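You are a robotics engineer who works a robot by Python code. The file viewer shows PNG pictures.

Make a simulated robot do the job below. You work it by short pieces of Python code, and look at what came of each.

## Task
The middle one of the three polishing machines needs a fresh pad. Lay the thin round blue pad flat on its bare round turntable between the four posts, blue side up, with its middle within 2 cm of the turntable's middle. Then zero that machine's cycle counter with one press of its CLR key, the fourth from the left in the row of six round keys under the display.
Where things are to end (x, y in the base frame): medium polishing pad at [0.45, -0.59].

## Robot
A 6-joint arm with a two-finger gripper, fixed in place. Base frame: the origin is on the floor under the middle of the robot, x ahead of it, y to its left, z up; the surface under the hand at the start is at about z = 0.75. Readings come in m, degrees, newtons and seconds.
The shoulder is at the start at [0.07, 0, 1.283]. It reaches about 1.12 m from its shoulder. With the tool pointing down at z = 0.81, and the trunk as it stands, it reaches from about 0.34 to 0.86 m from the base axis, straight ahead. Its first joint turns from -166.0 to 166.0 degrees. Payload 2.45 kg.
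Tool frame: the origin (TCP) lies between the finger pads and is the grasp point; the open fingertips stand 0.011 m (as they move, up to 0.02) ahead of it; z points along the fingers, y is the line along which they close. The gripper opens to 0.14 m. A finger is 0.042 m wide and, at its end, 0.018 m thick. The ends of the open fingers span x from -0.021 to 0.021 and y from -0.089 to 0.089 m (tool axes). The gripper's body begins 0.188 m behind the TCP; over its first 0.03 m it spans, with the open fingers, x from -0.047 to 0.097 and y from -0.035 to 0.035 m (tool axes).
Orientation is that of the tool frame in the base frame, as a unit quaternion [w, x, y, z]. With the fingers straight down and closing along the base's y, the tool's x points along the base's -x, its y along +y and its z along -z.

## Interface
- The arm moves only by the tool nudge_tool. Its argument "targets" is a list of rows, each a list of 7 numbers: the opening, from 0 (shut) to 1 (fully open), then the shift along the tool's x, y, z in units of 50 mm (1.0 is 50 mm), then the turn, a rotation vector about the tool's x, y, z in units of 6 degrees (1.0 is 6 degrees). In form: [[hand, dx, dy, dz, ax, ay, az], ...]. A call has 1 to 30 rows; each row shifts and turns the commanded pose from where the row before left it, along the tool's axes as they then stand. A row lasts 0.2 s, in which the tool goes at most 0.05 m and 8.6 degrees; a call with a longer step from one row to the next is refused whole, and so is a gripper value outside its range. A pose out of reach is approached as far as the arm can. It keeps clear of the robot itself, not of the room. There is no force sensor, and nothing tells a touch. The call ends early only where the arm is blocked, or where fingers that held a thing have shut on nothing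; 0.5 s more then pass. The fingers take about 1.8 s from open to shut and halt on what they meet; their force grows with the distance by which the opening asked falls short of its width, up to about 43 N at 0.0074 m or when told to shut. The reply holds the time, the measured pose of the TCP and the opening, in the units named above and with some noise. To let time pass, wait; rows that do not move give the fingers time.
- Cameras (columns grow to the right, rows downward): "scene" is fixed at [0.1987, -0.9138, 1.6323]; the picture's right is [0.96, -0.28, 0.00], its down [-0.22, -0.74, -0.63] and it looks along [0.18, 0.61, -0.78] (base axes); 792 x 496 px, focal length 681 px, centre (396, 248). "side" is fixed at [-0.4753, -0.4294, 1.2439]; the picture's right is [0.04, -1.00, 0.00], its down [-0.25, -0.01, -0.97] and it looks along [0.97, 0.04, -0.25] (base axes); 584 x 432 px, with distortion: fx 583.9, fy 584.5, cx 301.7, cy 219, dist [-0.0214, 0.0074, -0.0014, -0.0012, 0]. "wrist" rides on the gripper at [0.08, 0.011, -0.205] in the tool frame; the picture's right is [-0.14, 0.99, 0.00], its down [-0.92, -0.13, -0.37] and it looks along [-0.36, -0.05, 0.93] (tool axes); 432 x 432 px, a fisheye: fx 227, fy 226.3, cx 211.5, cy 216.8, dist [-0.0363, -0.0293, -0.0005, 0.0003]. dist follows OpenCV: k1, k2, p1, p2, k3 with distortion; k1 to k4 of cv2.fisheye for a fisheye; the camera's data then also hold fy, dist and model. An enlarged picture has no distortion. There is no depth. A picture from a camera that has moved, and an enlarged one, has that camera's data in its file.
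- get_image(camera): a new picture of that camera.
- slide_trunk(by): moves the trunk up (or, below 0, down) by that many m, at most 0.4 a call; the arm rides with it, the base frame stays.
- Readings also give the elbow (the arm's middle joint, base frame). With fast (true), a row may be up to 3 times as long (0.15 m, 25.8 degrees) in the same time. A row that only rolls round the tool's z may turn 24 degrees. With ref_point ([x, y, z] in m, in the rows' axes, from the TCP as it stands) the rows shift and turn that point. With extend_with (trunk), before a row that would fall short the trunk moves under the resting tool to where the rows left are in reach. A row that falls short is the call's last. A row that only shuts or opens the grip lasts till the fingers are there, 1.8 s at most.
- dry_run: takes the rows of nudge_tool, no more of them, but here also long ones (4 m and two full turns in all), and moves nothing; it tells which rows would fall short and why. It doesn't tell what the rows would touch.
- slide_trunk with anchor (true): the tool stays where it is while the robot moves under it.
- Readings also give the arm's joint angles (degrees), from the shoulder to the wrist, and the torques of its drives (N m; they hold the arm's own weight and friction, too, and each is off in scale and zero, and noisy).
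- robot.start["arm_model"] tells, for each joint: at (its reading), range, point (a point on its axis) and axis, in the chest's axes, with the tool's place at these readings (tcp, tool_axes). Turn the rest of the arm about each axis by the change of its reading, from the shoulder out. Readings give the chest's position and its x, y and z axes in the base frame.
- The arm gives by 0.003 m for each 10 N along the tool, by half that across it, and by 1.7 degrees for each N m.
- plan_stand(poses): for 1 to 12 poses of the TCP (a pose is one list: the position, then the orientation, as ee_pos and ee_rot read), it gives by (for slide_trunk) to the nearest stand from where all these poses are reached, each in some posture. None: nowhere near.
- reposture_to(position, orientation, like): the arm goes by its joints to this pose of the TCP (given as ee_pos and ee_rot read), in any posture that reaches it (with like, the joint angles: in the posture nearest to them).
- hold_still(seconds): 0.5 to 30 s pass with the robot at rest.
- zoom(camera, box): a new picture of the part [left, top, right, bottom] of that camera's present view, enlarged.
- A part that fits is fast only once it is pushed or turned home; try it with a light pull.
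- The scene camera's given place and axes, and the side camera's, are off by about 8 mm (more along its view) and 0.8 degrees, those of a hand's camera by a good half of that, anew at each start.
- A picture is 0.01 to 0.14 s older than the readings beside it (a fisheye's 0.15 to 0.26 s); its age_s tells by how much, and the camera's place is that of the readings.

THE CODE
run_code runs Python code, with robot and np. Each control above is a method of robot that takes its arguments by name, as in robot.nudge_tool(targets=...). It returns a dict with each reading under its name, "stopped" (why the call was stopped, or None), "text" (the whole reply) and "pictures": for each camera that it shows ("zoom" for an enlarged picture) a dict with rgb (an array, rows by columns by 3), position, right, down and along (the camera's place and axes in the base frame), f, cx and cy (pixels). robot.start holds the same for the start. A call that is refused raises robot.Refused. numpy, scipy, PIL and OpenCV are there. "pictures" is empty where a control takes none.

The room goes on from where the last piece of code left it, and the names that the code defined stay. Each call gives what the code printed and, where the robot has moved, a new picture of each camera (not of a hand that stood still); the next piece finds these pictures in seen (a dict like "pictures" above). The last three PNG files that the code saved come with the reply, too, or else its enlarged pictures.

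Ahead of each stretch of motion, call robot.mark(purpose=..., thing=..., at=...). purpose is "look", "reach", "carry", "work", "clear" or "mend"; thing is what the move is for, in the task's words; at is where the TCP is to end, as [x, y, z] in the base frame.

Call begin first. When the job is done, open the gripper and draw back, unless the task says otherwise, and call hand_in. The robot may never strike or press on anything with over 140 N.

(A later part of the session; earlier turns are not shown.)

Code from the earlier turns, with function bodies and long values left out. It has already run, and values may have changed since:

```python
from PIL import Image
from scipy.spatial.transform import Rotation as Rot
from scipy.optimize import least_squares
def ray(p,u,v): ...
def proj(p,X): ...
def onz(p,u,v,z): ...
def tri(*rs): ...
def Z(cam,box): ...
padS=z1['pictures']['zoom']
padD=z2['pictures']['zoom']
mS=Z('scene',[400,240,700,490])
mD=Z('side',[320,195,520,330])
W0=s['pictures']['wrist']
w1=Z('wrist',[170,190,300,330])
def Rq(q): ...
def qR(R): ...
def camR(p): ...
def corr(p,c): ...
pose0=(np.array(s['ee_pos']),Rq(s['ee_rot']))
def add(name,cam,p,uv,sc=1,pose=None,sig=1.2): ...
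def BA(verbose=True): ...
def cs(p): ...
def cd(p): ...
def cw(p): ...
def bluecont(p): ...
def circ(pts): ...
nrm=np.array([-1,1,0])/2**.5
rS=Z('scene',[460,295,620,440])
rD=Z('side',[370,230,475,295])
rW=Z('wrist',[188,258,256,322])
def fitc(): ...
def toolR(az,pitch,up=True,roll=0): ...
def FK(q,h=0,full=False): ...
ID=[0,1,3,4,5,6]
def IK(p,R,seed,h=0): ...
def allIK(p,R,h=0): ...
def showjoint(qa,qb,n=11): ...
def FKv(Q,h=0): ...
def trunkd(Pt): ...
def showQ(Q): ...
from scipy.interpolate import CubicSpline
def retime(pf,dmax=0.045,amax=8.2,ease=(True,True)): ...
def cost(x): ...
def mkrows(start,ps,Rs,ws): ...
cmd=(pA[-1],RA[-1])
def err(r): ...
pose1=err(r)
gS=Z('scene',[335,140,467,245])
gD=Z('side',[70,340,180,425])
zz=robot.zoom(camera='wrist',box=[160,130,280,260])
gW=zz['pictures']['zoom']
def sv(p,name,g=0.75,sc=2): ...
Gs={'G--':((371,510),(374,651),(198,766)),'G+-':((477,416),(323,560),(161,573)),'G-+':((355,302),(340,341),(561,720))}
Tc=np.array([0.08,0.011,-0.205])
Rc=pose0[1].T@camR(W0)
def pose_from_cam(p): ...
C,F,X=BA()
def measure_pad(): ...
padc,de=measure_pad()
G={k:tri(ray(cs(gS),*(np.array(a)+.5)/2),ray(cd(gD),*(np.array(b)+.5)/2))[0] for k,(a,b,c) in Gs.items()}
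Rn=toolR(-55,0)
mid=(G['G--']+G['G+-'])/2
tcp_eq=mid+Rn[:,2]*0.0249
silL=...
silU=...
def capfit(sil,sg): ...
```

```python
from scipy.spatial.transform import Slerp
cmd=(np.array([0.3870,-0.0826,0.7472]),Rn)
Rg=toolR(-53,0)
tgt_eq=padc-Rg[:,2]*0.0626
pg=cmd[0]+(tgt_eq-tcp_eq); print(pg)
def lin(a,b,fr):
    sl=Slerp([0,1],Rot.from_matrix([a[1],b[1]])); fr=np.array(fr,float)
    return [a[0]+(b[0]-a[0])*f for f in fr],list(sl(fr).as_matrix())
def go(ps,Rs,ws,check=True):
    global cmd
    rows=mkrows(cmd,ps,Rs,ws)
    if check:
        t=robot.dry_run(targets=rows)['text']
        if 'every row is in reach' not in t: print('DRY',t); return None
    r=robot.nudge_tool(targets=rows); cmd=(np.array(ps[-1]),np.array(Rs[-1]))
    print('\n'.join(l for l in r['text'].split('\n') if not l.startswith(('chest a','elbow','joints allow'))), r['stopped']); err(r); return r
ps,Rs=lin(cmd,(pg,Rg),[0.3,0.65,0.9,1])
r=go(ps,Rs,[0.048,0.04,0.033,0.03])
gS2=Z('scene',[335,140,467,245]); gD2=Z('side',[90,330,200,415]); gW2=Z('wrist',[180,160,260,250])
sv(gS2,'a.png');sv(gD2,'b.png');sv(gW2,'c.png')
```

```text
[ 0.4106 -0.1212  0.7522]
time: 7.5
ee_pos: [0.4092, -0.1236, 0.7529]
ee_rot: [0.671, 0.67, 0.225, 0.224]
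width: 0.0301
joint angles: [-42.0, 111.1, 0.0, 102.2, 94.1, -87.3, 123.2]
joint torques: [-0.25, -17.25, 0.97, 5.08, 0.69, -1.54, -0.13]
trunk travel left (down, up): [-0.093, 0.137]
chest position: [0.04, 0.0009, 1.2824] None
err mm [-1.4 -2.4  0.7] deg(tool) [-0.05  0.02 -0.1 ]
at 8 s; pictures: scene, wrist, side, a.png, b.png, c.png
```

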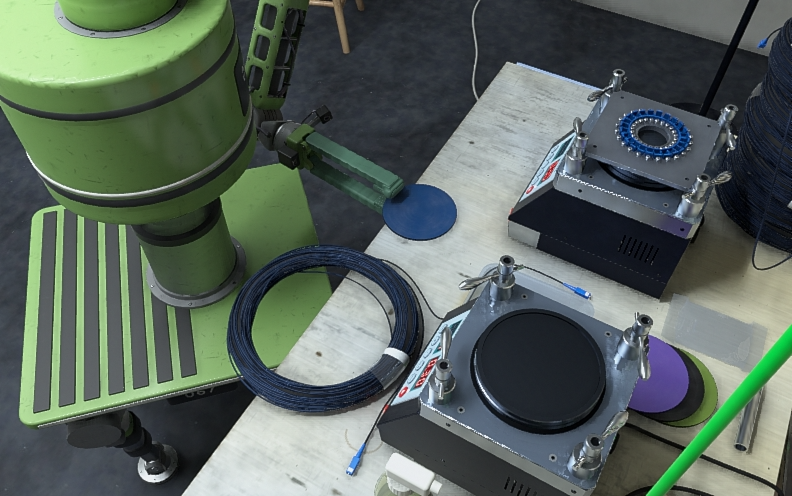

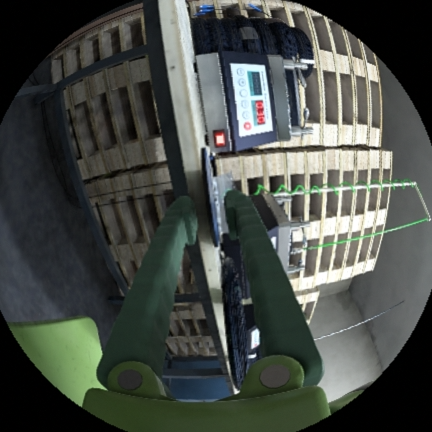

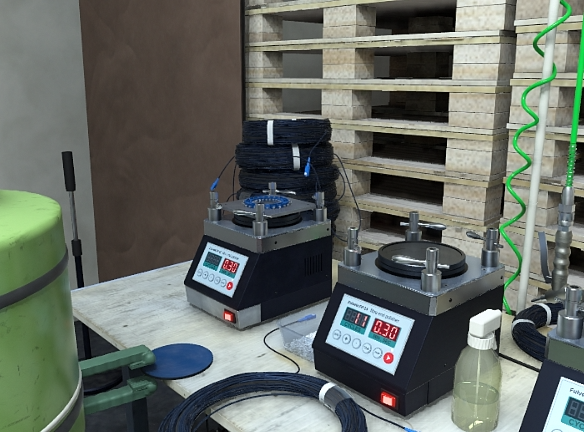

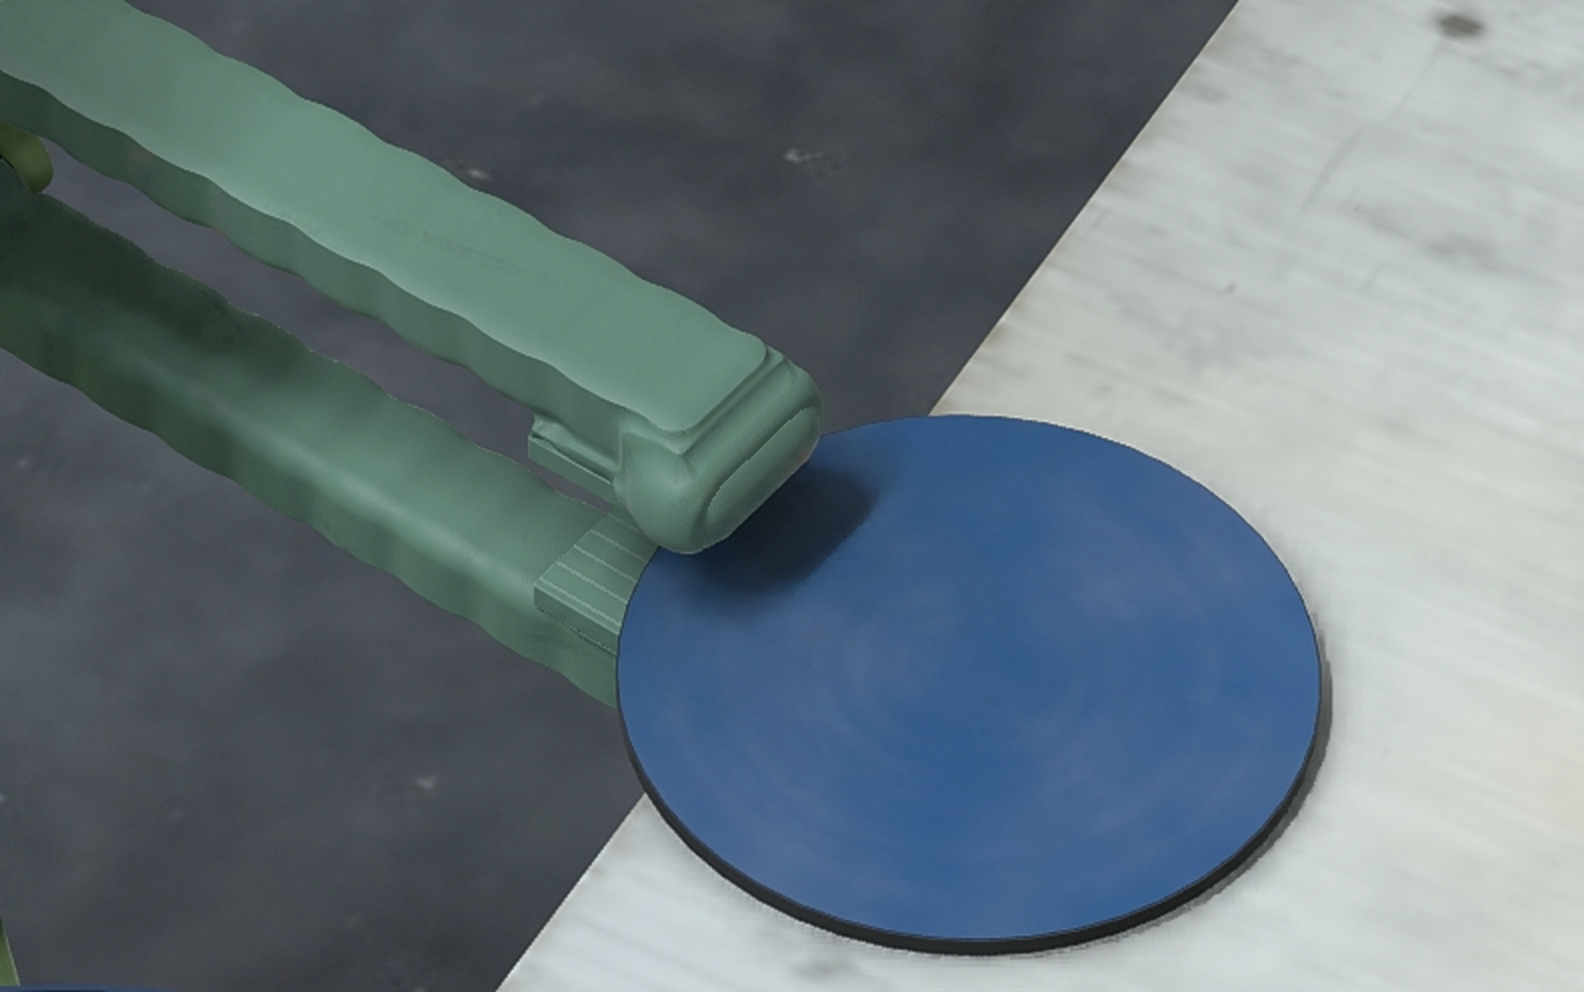

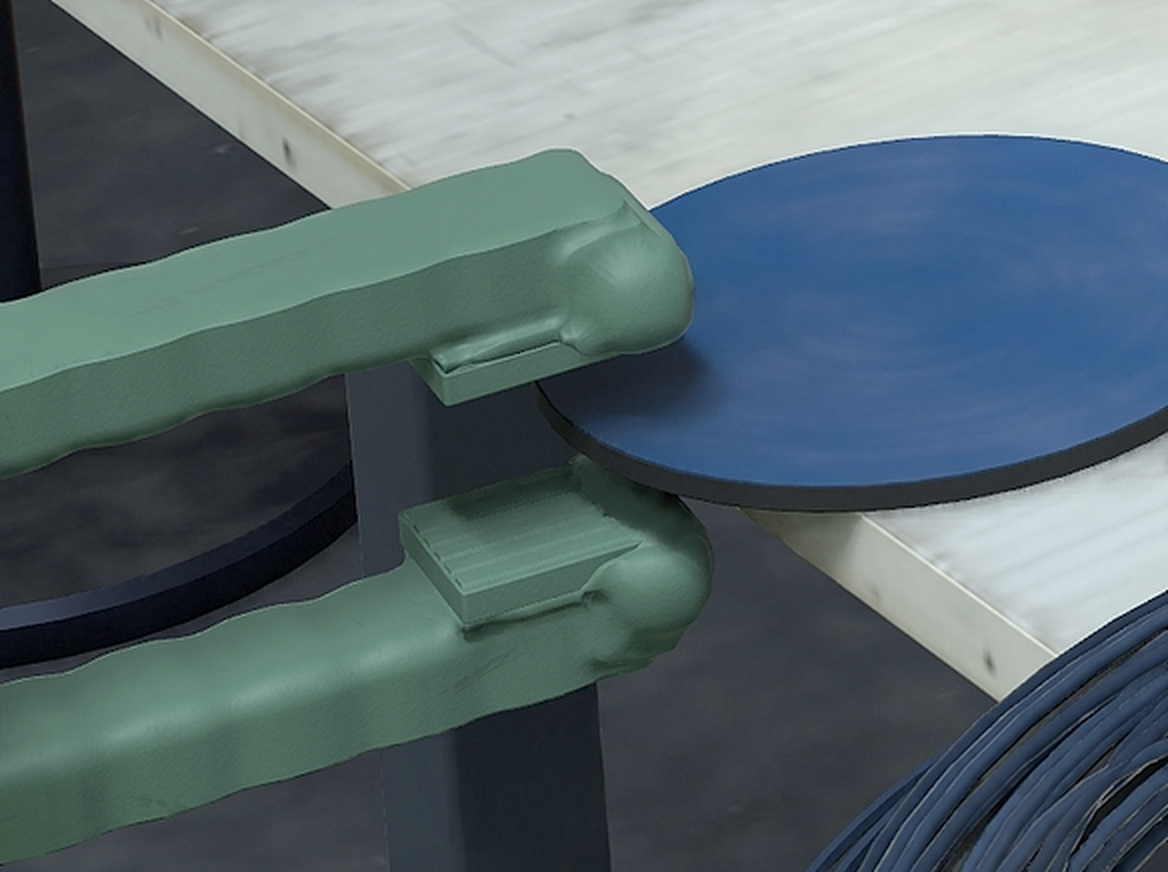

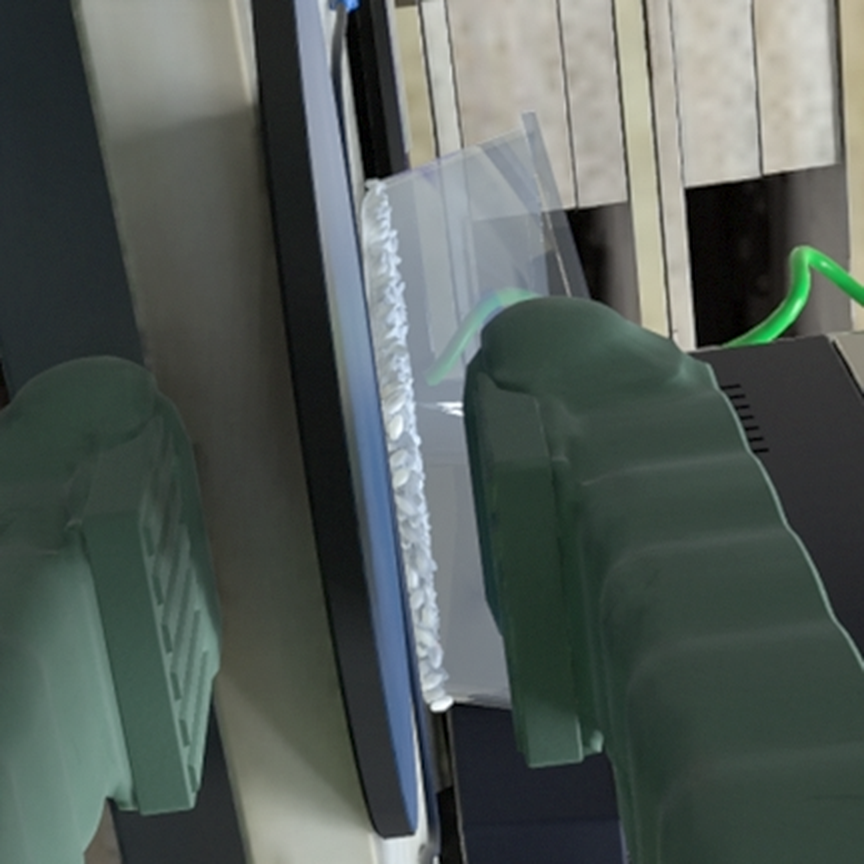

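```python
a=tri(ray(cs(gS2),535.5/2,584.5/2),ray(cd(gD2),466.5/2,600.5/2)); b=tri(ray(cs(gS2),529.5/2,460.5/2),ray(cd(gD2),448.5/2,406.5/2)); print(a,b)
te=(a[0]+b[0])/2+Rg[:,0]*0.0157+Rg[:,2]*0.0243; print(te,tgt_eq,Rg.T@(padc-te))
if np.linalg.norm(te-tgt_eq)<0.003:
    r=go([cmd[0]]*2,[cmd[1]]*2,0.0,check=False)
    gS3=Z('scene',[335,140,467,245]); gD3=Z('side',[105,325,225,405]); gW3=Z('wrist',[180,160,260,250])
    sv(gS3,'a.png',sc=1);sv(gD3,'b.png');sv(gW3,'c.png')
```

```text
(array([ 0.3825, -0.1134,  0.7342]), [0.0005589074313994659, 0.0005589074313995933]) (array([ 0.3821, -0.1137,  0.7689]), [0.00010769222172192675, 0.00010769222172194522])
[ 0.4095 -0.1235  0.7515] [ 0.4114 -0.1212  0.7512] [ 0.0029 -0.0004  0.0619]
time: 8.8
ee_pos: [0.4092, -0.1234, 0.7519]
ee_rot: [0.671, 0.67, 0.225, 0.224]
width: 0.0046
joint angles: [-42.1, 111.0, 0.0, 102.1, 94.2, -87.2, 123.0]
joint torques: [0.05, -18.06, 0.93, 5.25, 0.79, -1.47, -0.11]
trunk travel left (down, up): [-0.093, 0.137]
chest position: [0.04, 0.001, 1.2824] None
err mm [-1.4 -2.2 -0.3] deg(tool) [-0.05  0.02 -0.1 ]
at 9 s; pictures: scene, wrist, side, a.png, b.png, c.png
```

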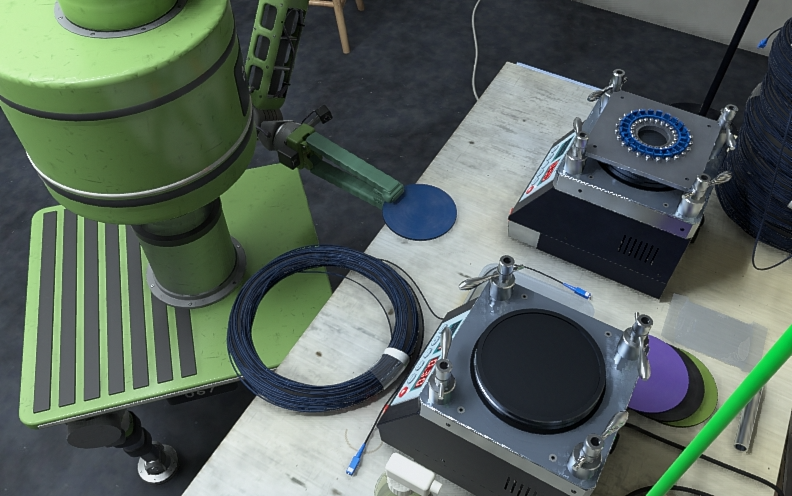

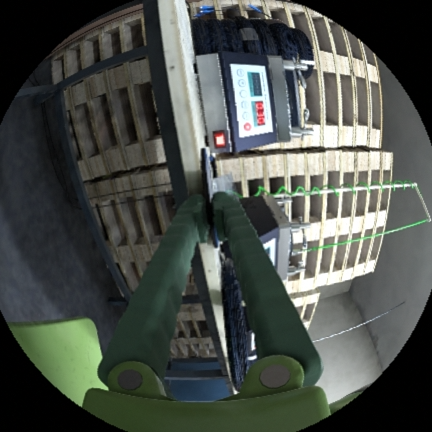

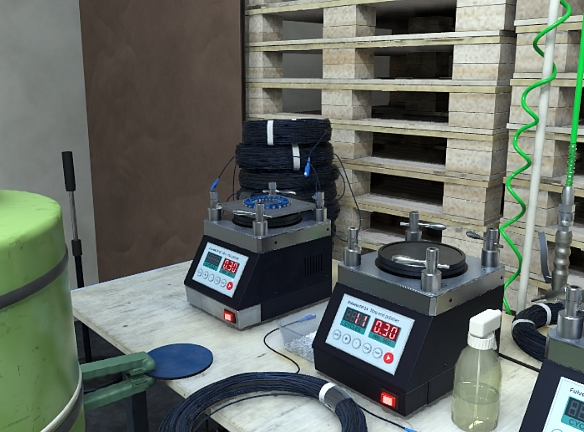

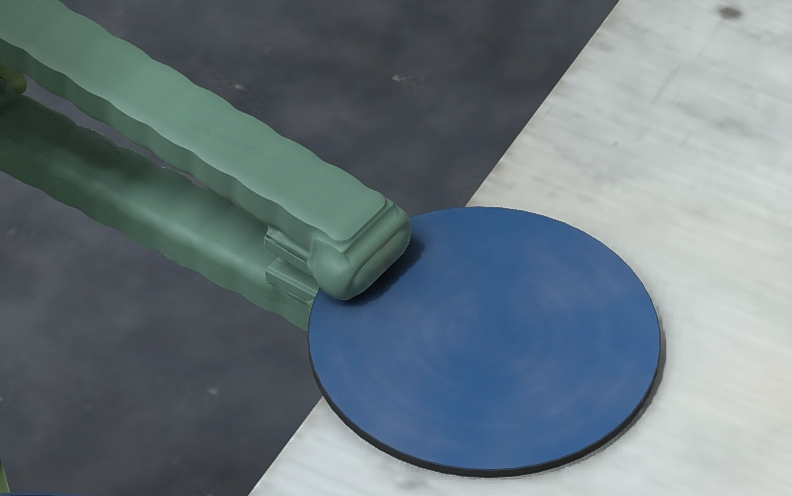

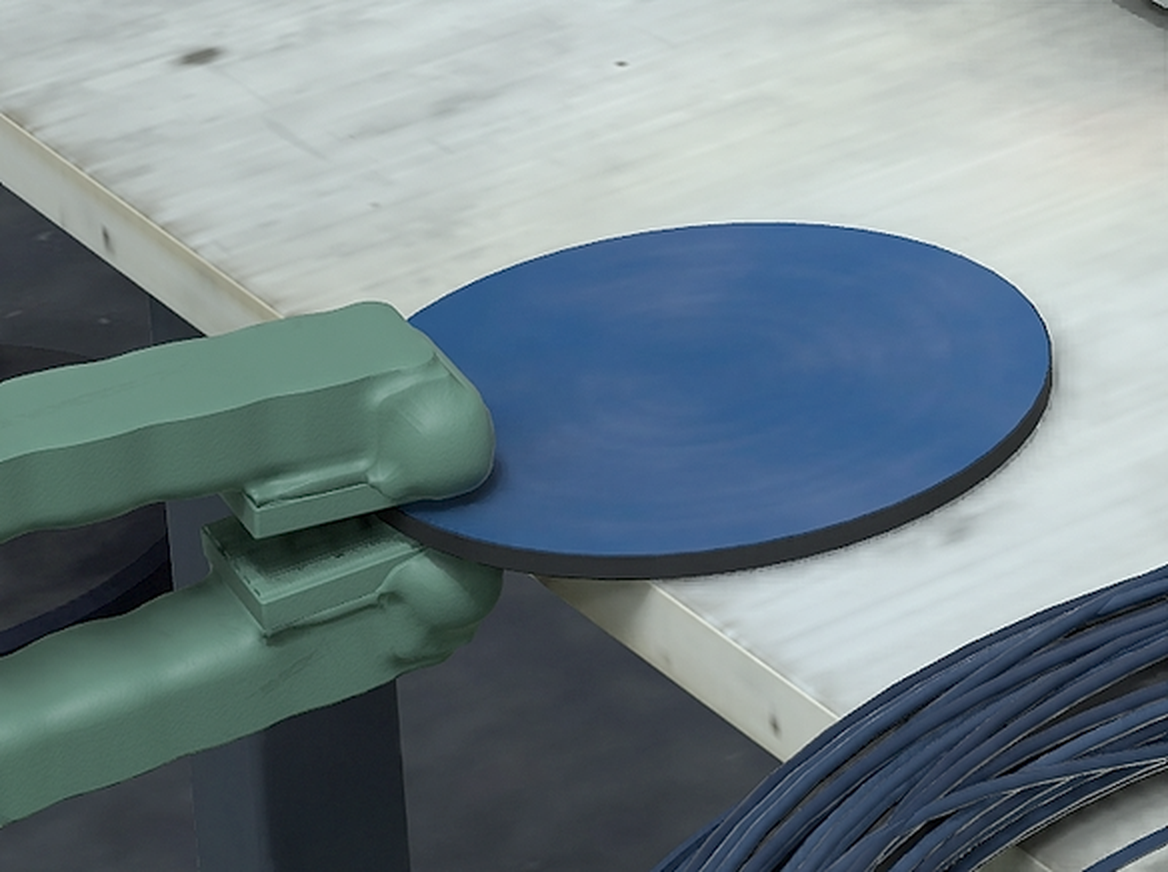

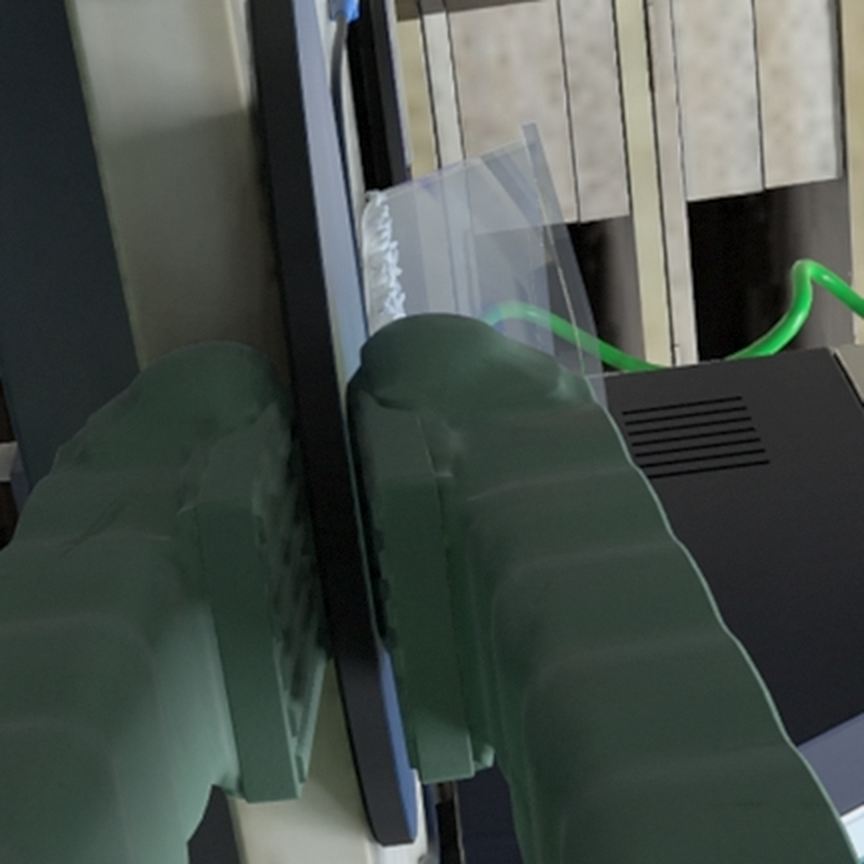

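```python
TT,e=fitc(); print(TT,e,np.mean([X[k] for k in 'ABCD'],0))
hD=tri(ray(cs(rS),155/2,222/2),ray(cd(rD),243/2,385/2),ray(cw(rW),645/2,150/2))[0]
hA=tri(ray(cs(mS),218,93),ray(cd(mD),114,182),ray(cw(w1),547/2,487/2))[0]
ttc=np.array([TT[0],TT[1],TT[2]-0.0025])
AZ=-48; Rf=toolR(AZ,0); fw=Rf[:,2]; lf=Rf[:,0]; up=np.array([0,0,1.])
print('handles (left,up,fwd)',Rf.T@(hD-ttc),Rf.T@(hA-ttc))
cmd=(np.array([0.4092,-0.1235,0.7524]),Rg)
Rpl=toolR(AZ,20)
ppl=ttc+fw*0.0637-Rpl@[0.003,-0.003,0.1255]; print(ppl)
phov=ppl+[0,0,0.035]-fw*0.004
qa=IK(cmd[0]+[0,0,0.02]+Rg[:,2]*0.002,toolR(-54.5,0),r['joint angles'])[0]; qb=IK(phov,Rpl,[60,50,0,130,-10,-70,90])[0]; print(qa,qb)
N=20
def cost2(x):
    Q=np.zeros((N+1,7));Q[0]=qa;Q[-1]=qb;Q[1:-1,ID]=x.reshape(-1,6)
    p,R,pts=FKv(Q); r=[]
    r.append(np.diff(p,axis=0).ravel()*12); r.append(np.diff(p,2,axis=0).ravel()*50)
    r.append((np.radians(np.diff(Q,2,axis=0))).ravel()*3)
    r.append(np.diff(R,axis=0).ravel()*2.5); r.append(np.diff(R,2,axis=0).ravel()*6)
    tt=np.linspace(0,1,N+1); m=np.clip(tt/0.25,0,1); m2=np.clip((1-tt)/0.15,0,1)
    for Pt in (pts[:,5],(pts[:,5]*0.7+pts[:,3]*0.3),p-R[:,:,2]*0.2):
        r.append(np.maximum(0,0.06+0.05*m-trunkd(Pt))*40)
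    r.append(R[:,2,0]*10)
    for loc in ([0,-0.015,0.125],[0.064,-0.008,0.062],[-0.064,-0.008,0.062],[0,-0.022,0.01]):
        Pt=p+R@np.array(loc); e=(Pt-padc)@nrm
        r.append(m2*np.maximum(0,0.035-np.maximum(e+0.15,Pt[:,2]-0.995))*40*(tt<0.86))
        r.append(np.maximum(0,0.75+0.10*m-Pt[:,2]-0.01)*20)
    r.append((p[-2,:2]-p[-1,:2])*60); r.append((p[1,:2]-p[0,:2])*20)
    r.append(np.maximum(0,Q[:,3]-141)*0.3); r.append(np.maximum(0,-108-Q[:,5])*0.3)
    return np.concatenate(r)
Qi=np.linspace(qa,qb,N+1)
so=least_squares(cost2,Qi[1:-1][:,ID].ravel(),max_nfev=150); Qi[1:-1,ID]=so.x.reshape(-1,6)
sp=CubicSpline(np.linspace(0,1,N+1),Qi)
u=retime(lambda u:FKv(sp(u))[:2],dmax=0.034,amax=6); QB=sp(u); showQ(QB)
pB,RB,_=FKv(QB)
print(robot.dry_run(targets=mkrows(cmd,pB,RB,0))['text'])
```

```text
[ 0.4527 -0.5922  0.9536  0.0654] 0.0007293237329682577 [ 0.4526 -0.5917  0.9941]
handles (left,up,fwd) [-0.0272  0.0214 -0.105 ] [ 0.0286  0.023  -0.119 ]
[ 0.4149 -0.5547  0.9969]
[-41.0289 108.1143   0.     105.2943  94.6138 -86.9572 123.2747] [ 66.8101  48.6865   0.     134.4203 -18.4842 -72.9459  88.9481]
0 [-41. 108.   0. 105.  95. -87. 123.] [ 0.41  -0.125  0.772] [ 0.58 -0.81  0.  ] w [0.22 0.14 0.77] [0.06] cam [0.17] 0.06 0.0 0.0
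1 [-40. 106.   0. 107.  96. -87. 123.] [ 0.408 -0.129  0.787] [ 0.55 -0.84  0.01] w [0.23 0.14 0.79] [0.064] cam [0.18] 0.058 2.3 0.015
2 [-38. 102.   0. 110.  98. -86. 122.] [ 0.404 -0.137  0.812] [ 0.49 -0.87  0.02] w [0.25 0.14 0.81] [0.076] cam [0.19] 0.056 3.9 0.027
3 [-36.  98.   0. 113. 100. -86. 121.] [ 0.399 -0.149  0.844] [ 0.42 -0.91  0.03] w [0.26 0.14 0.84] [0.09] cam [0.2] 0.052 4.6 0.034
4 [-33.  94.   0. 117. 102. -86. 120.] [ 0.392 -0.162  0.874] [ 0.35 -0.94  0.04] w [0.28 0.14 0.86] [0.101] cam [0.2] 0.047 4.2 0.034
5 [-30.  90.   0. 120. 103. -86. 119.] [ 0.386 -0.177  0.904] [ 0.29 -0.96  0.05] w [0.29 0.13 0.89] [0.108] cam [0.21] 0.041 3.8 0.034
6 [-26.  87.   0. 123. 102. -87. 119.] [ 0.379 -0.194  0.932] [ 0.24 -0.97  0.06] w [0.3  0.12 0.91] [0.112] cam [0.21] 0.033 3.1 0.034
7 [-22.  84.   0. 127. 101. -88. 120.] [ 0.373 -0.214  0.959] [ 0.2  -0.98  0.07] w [0.31 0.1  0.94] [0.112] cam [0.22] 0.024 2.5 0.034
8 [-17.  80.   0. 130.  99. -90. 120.] [ 0.368 -0.237  0.983] [ 0.16 -0.98  0.07] w [0.32 0.08 0.96] [0.112] cam [0.22] 0.011 1.9 0.034
9 [-12.  77.   0. 133.  95. -92. 120.] [ 0.366 -0.263  1.005] [ 0.14 -0.99  0.07] w [0.32 0.05 0.98] [0.11] cam [0.22] -0.006 1.2 0.034
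10 [ -5.  75.   0. 135.  90. -95. 120.] [ 0.367 -0.291  1.023] [ 0.14 -0.99  0.07] w [0.32 0.03 1.  ] [0.11] cam [0.23] -0.027 0.4 0.034
11 [  1.  72.   0. 137.  83. -98. 119.] [ 0.371 -0.322  1.037] [ 0.15 -0.99  0.06] w [ 0.32 -0.01  1.02] [0.109] cam [0.24] -0.051 0.8 0.034
12 [   9.   70.    0.  139.   75. -101.  117.] [ 0.377 -0.353  1.047] [ 0.17 -0.98  0.04] w [ 0.32 -0.04  1.03] [0.11] cam [0.25] -0.078 1.7 0.034
13 [  16.   67.    0.  140.   65. -104.  114.] [ 0.383 -0.386  1.055] [ 0.2  -0.98  0.02] w [ 0.32 -0.07  1.05] [0.112] cam [0.26] -0.105 2.4 0.034
14 [  24.   64.    0.  141.   54. -105.  110.] [ 0.39  -0.419  1.059] [ 0.25 -0.97 -0.01] w [ 0.31 -0.11  1.06] [0.117] cam [0.27] -0.133 3.0 0.034
15 [  33.   61.    0.  141.   41. -105.  105.] [ 0.397 -0.452  1.062] [ 0.3  -0.95 -0.04] w [ 0.3  -0.15  1.08] [0.123] cam [0.28] -0.162 3.9 0.034
16 [  42.   58.    0.  141.   27. -102.   99.] [ 0.403 -0.485  1.062] [ 0.37 -0.92 -0.09] w [ 0.28 -0.19  1.09] [0.133] cam [0.28] -0.189 5.2 0.034
17 [ 50.  55.   0. 140.  13. -96.  93.] [ 0.408 -0.513  1.057] [ 0.45 -0.88 -0.15] w [ 0.26 -0.23  1.11] [0.146] cam [0.29] -0.212 6.0 0.028
18 [ 57.  53.   0. 139.   2. -89.  90.] [ 0.41  -0.532  1.05 ] [ 0.51 -0.83 -0.21] w [ 0.25 -0.27  1.12] [0.16] cam [0.29] -0.228 6.0 0.021
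19 [ 62.  51.   0. 137.  -8. -81.  89.] [ 0.412 -0.545  1.042] [ 0.57 -0.77 -0.27] w [ 0.23 -0.3   1.13] [0.175] cam [0.29] -0.238 6.0 0.015
20 [ 65.  49.   0. 135. -15. -76.  89.] [ 0.412 -0.55   1.035] [ 0.61 -0.73 -0.32] w [ 0.22 -0.32  1.14] [0.187] cam [0.29] -0.242 4.5 0.008
21 [ 67.  49.   0. 134. -18. -73.  89.] [ 0.412 -0.552  1.032] [ 0.63 -0.7  -0.34] w [ 0.21 -0.33  1.14] [0.194] cam [0.29] -0.243 2.4 0.004
every row is in reach
at 9 s; pictures: scene, wrist, side
```

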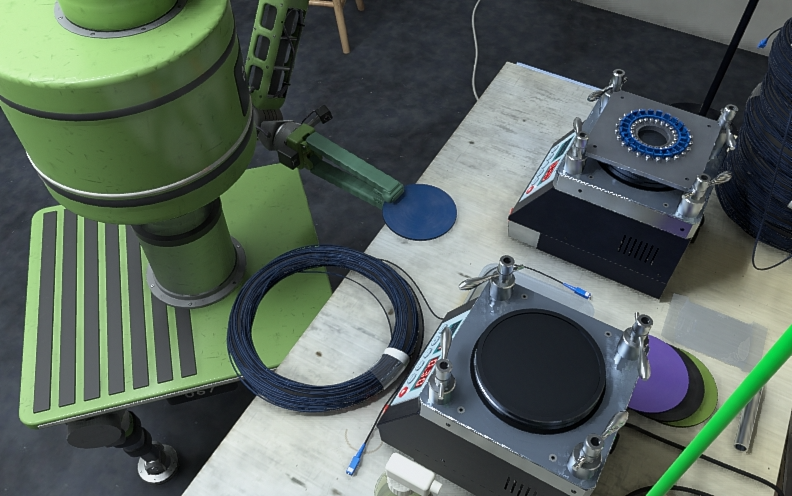

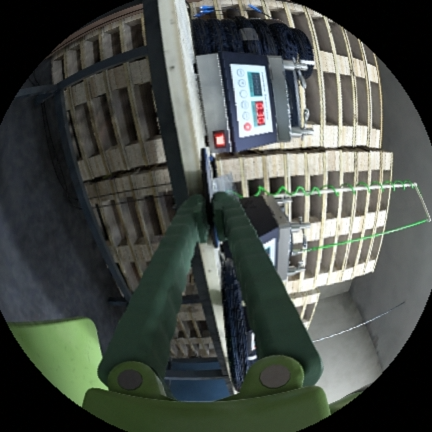

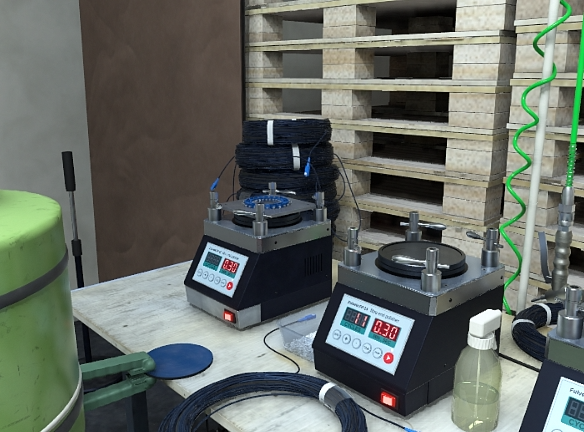

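```python
robot.mark(purpose='carry',thing='thin round blue pad',at=[float(v) for v in ppl])
r=go([cmd[0]+[0,0,0.007],pB[0],pB[1]],[Rg,RB[0],RB[1]],0.0)
gS4=Z('scene',[345,130,477,235]); gD4=Z('side',[105,305,235,395]); gW4=Z('wrist',[170,135,280,255])
sv(gS4,'a.png',sc=1);sv(gD4,'b.png');sv(gW4,'c.png')
def fitpad(pics,c0,n0):
    cts=[(p,bluecont(p)[::4]) for p in pics]
    rays=[[ray(p,*uv) for uv in ct if 2<uv[0]<p['rgb'].shape[1]-2 and 2<uv[1]<p['rgb'].shape[0]-2] for p,ct in cts]
    O=np.array([o for rr in rays for o,d in rr]);D=np.array([d for rr in rays for o,d in rr])
    def f(x):
        n=np.array([x[3],x[4],1.]);n/=np.linalg.norm(n)
        t=((x[:3]-O)@n)/(D@n); return np.linalg.norm(O+D*t[:,None]-x[:3],axis=1)-0.0633
    so=least_squares(f,[*c0,n0[0]/n0[2],n0[1]/n0[2]],loss='soft_l1',f_scale=0.001,x_scale=[.001,.001,.001,.02,.02])
    so=least_squares(f,so.x,loss='cauchy',f_scale=0.0003,x_scale=[.001,.001,.001,.02,.02])
    n=np.array([so.x[3],so.x[4],1.]);n/=np.linalg.norm(n); return so.x[:3],n,np.median(np.abs(so.fun))
c,n,e=fitpad([cs(gS4),cd(gD4)],cmd[0]+cmd[1]@[0,0,0.062],cmd[1][:,1]); print(c,n,e,'in tool',cmd[1].T@(c-cmd[0]),np.degrees(cmd[1].T@n))
```

```text
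time: 9.8
ee_pos: [0.4082, -0.1274, 0.7893]
ee_rot: [0.68, 0.675, 0.201, 0.202]
width: 0.0046
joint angles: [-40.7, 105.9, 0.0, 106.8, 96.5, -86.3, 122.3]
joint torques: [0.53, -18.46, 0.61, 5.24, 1.02, -1.72, -0.23]
trunk travel left (down, up): [-0.093, 0.137]
chest position: [0.0401, 0.0009, 1.2824] None
err mm [-0.3  1.7  2.3] deg(tool) [-0.08 -0.08 -0.03]
[ 0.4445 -0.1781  0.7897] [0.0015 0.0007 1.    ] 0.00014674235566181082 in tool [0.0034 0.0024 0.0607] [ 0.0868 57.2947  0.3453]
at 10 s; pictures: scene, wrist, side, a.png, b.png, c.png
```

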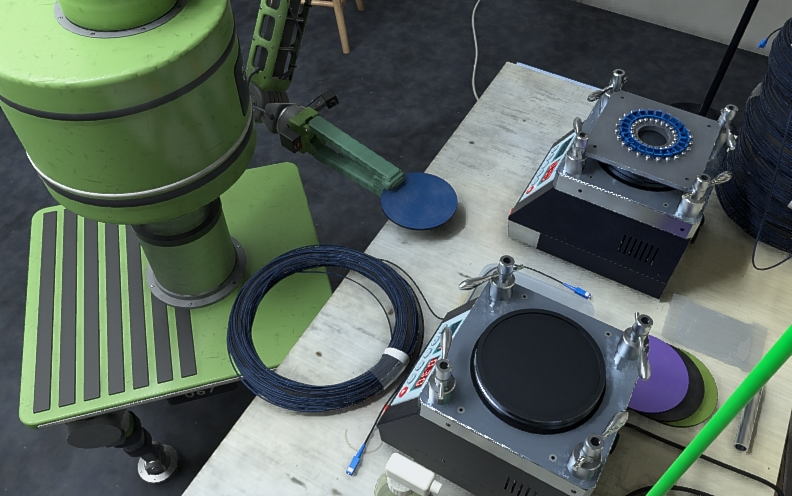

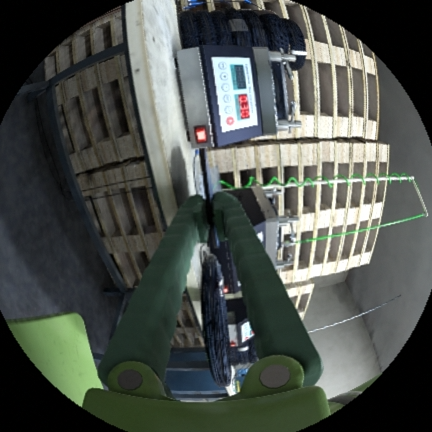

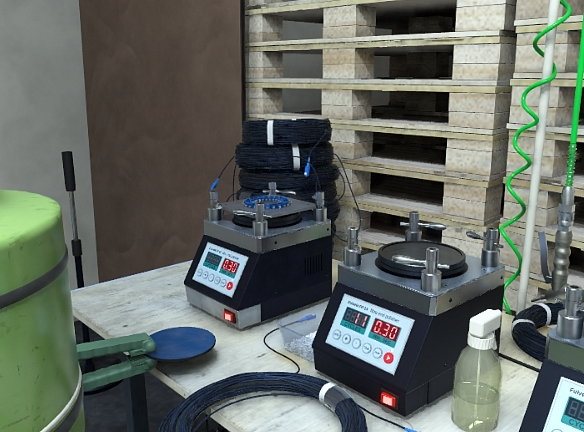

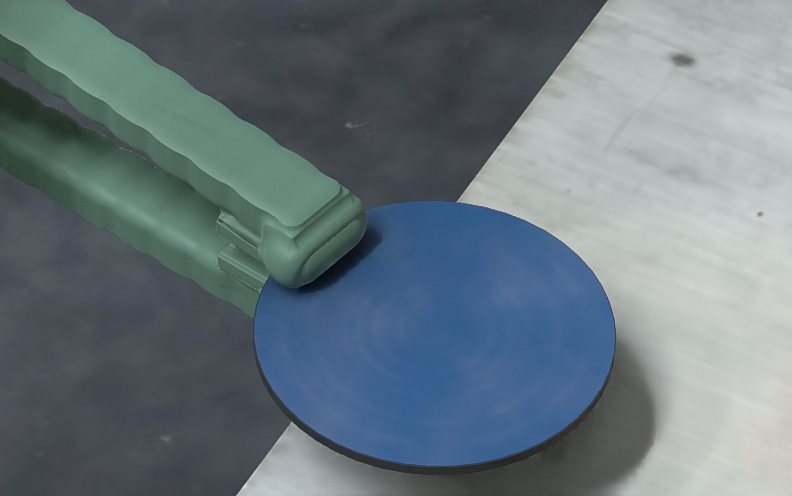

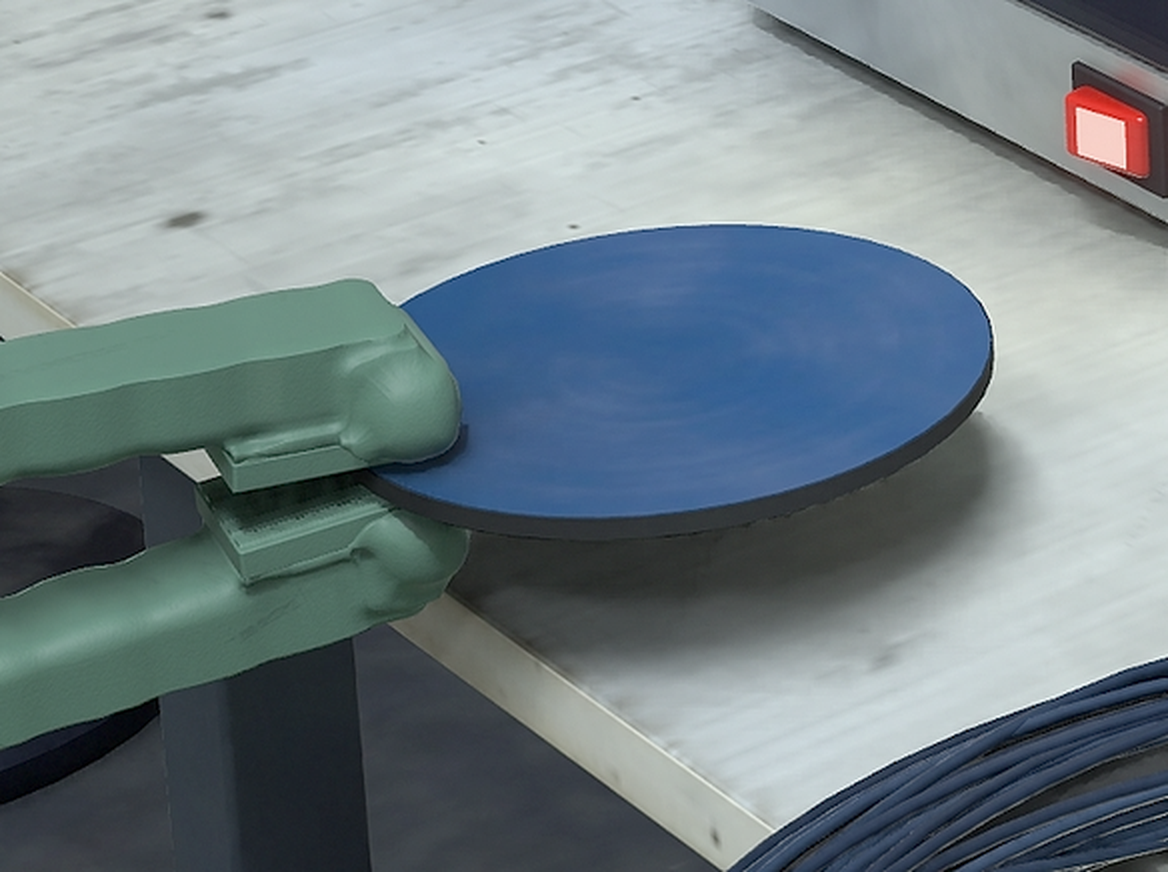

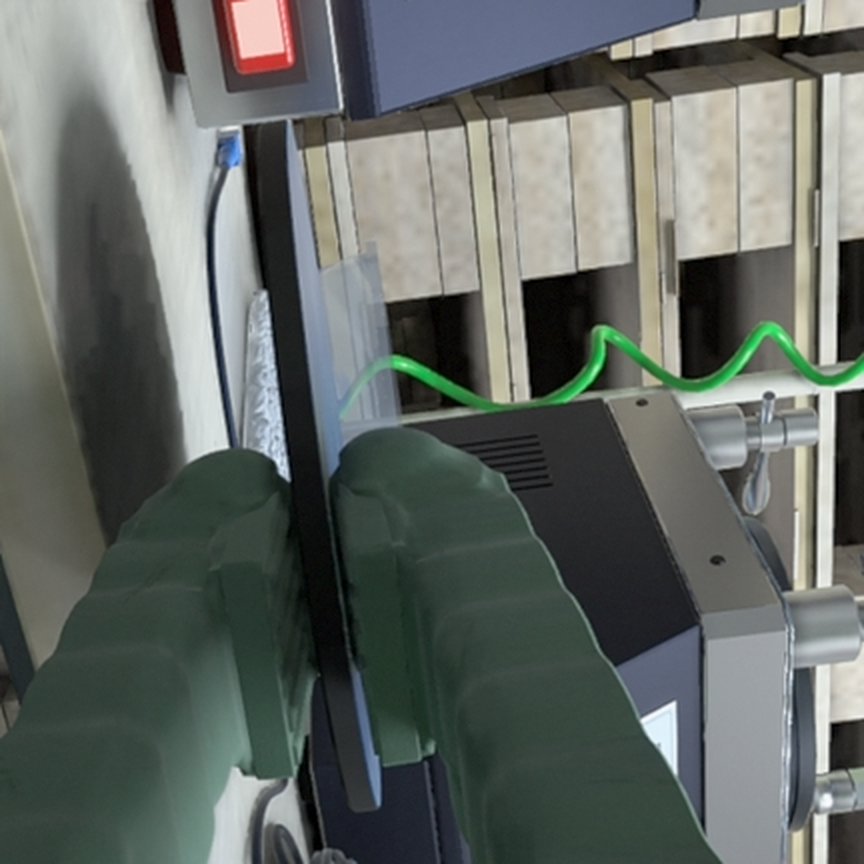

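```python
r=go(pB[2:],RB[2:],0.0)
def lookpad(save=True):
    a=Z('scene',[440,265,640,440]); b=Z('side',[350,185,490,300]); w=Z('wrist',[130,125,280,275])
    if save: sv(a,'a.png',g=0.65);sv(b,'b.png',g=0.65);sv(w,'c.png',g=0.65)
    return a,b,w
a,b,w=lookpad()
c,n,e=fitpad([cs(a),cd(b)],cmd[0]+cmd[1]@[0,0,0.062],cmd[1][:,1]); print(c,n,e,'in tool',cmd[1].T@(c-cmd[0]),np.degrees(cmd[1].T@n))
def faredge(c,n):
    d=-(up-n*(n@up)); d/=np.linalg.norm(d); return c-n*0.005+d*0.0634
print('centre',Rf.T@(c-ttc),'low edge',Rf.T@(faredge(c,n)-ttc),'tilt',np.degrees(np.arccos(n[2])))
```

```text
time: 14.2
ee_pos: [0.4119, -0.5491, 1.0314]
ee_rot: [0.536, 0.764, 0.295, 0.205]
width: 0.0046
joint angles: [66.7, 48.9, 0.0, 134.7, -18.3, -73.4, 88.7]
joint torques: [0.15, -23.04, 0.53, -1.99, -0.17, -1.82, -0.17]
trunk travel left (down, up): [-0.093, 0.137]
chest position: [0.0399, 0.0009, 1.2824] None
err mm [-0.3  2.6 -0.5] deg(tool) [-0.04  0.04 -0.2 ]
[ 0.4761 -0.57    0.9481] [-0.745  -0.4219  0.5167] 0.006352910297075118 in tool [ 0.0353 -0.0595  0.0816] [-47.8945  24.1969 -20.0856]
centre [ 0.0323 -0.003  -0.0009] low edge [ 0.0045 -0.0599 -0.0071] tilt 58.88578020365894
at 14 s; pictures: scene, wrist, side, a.png, b.png, c.png
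```

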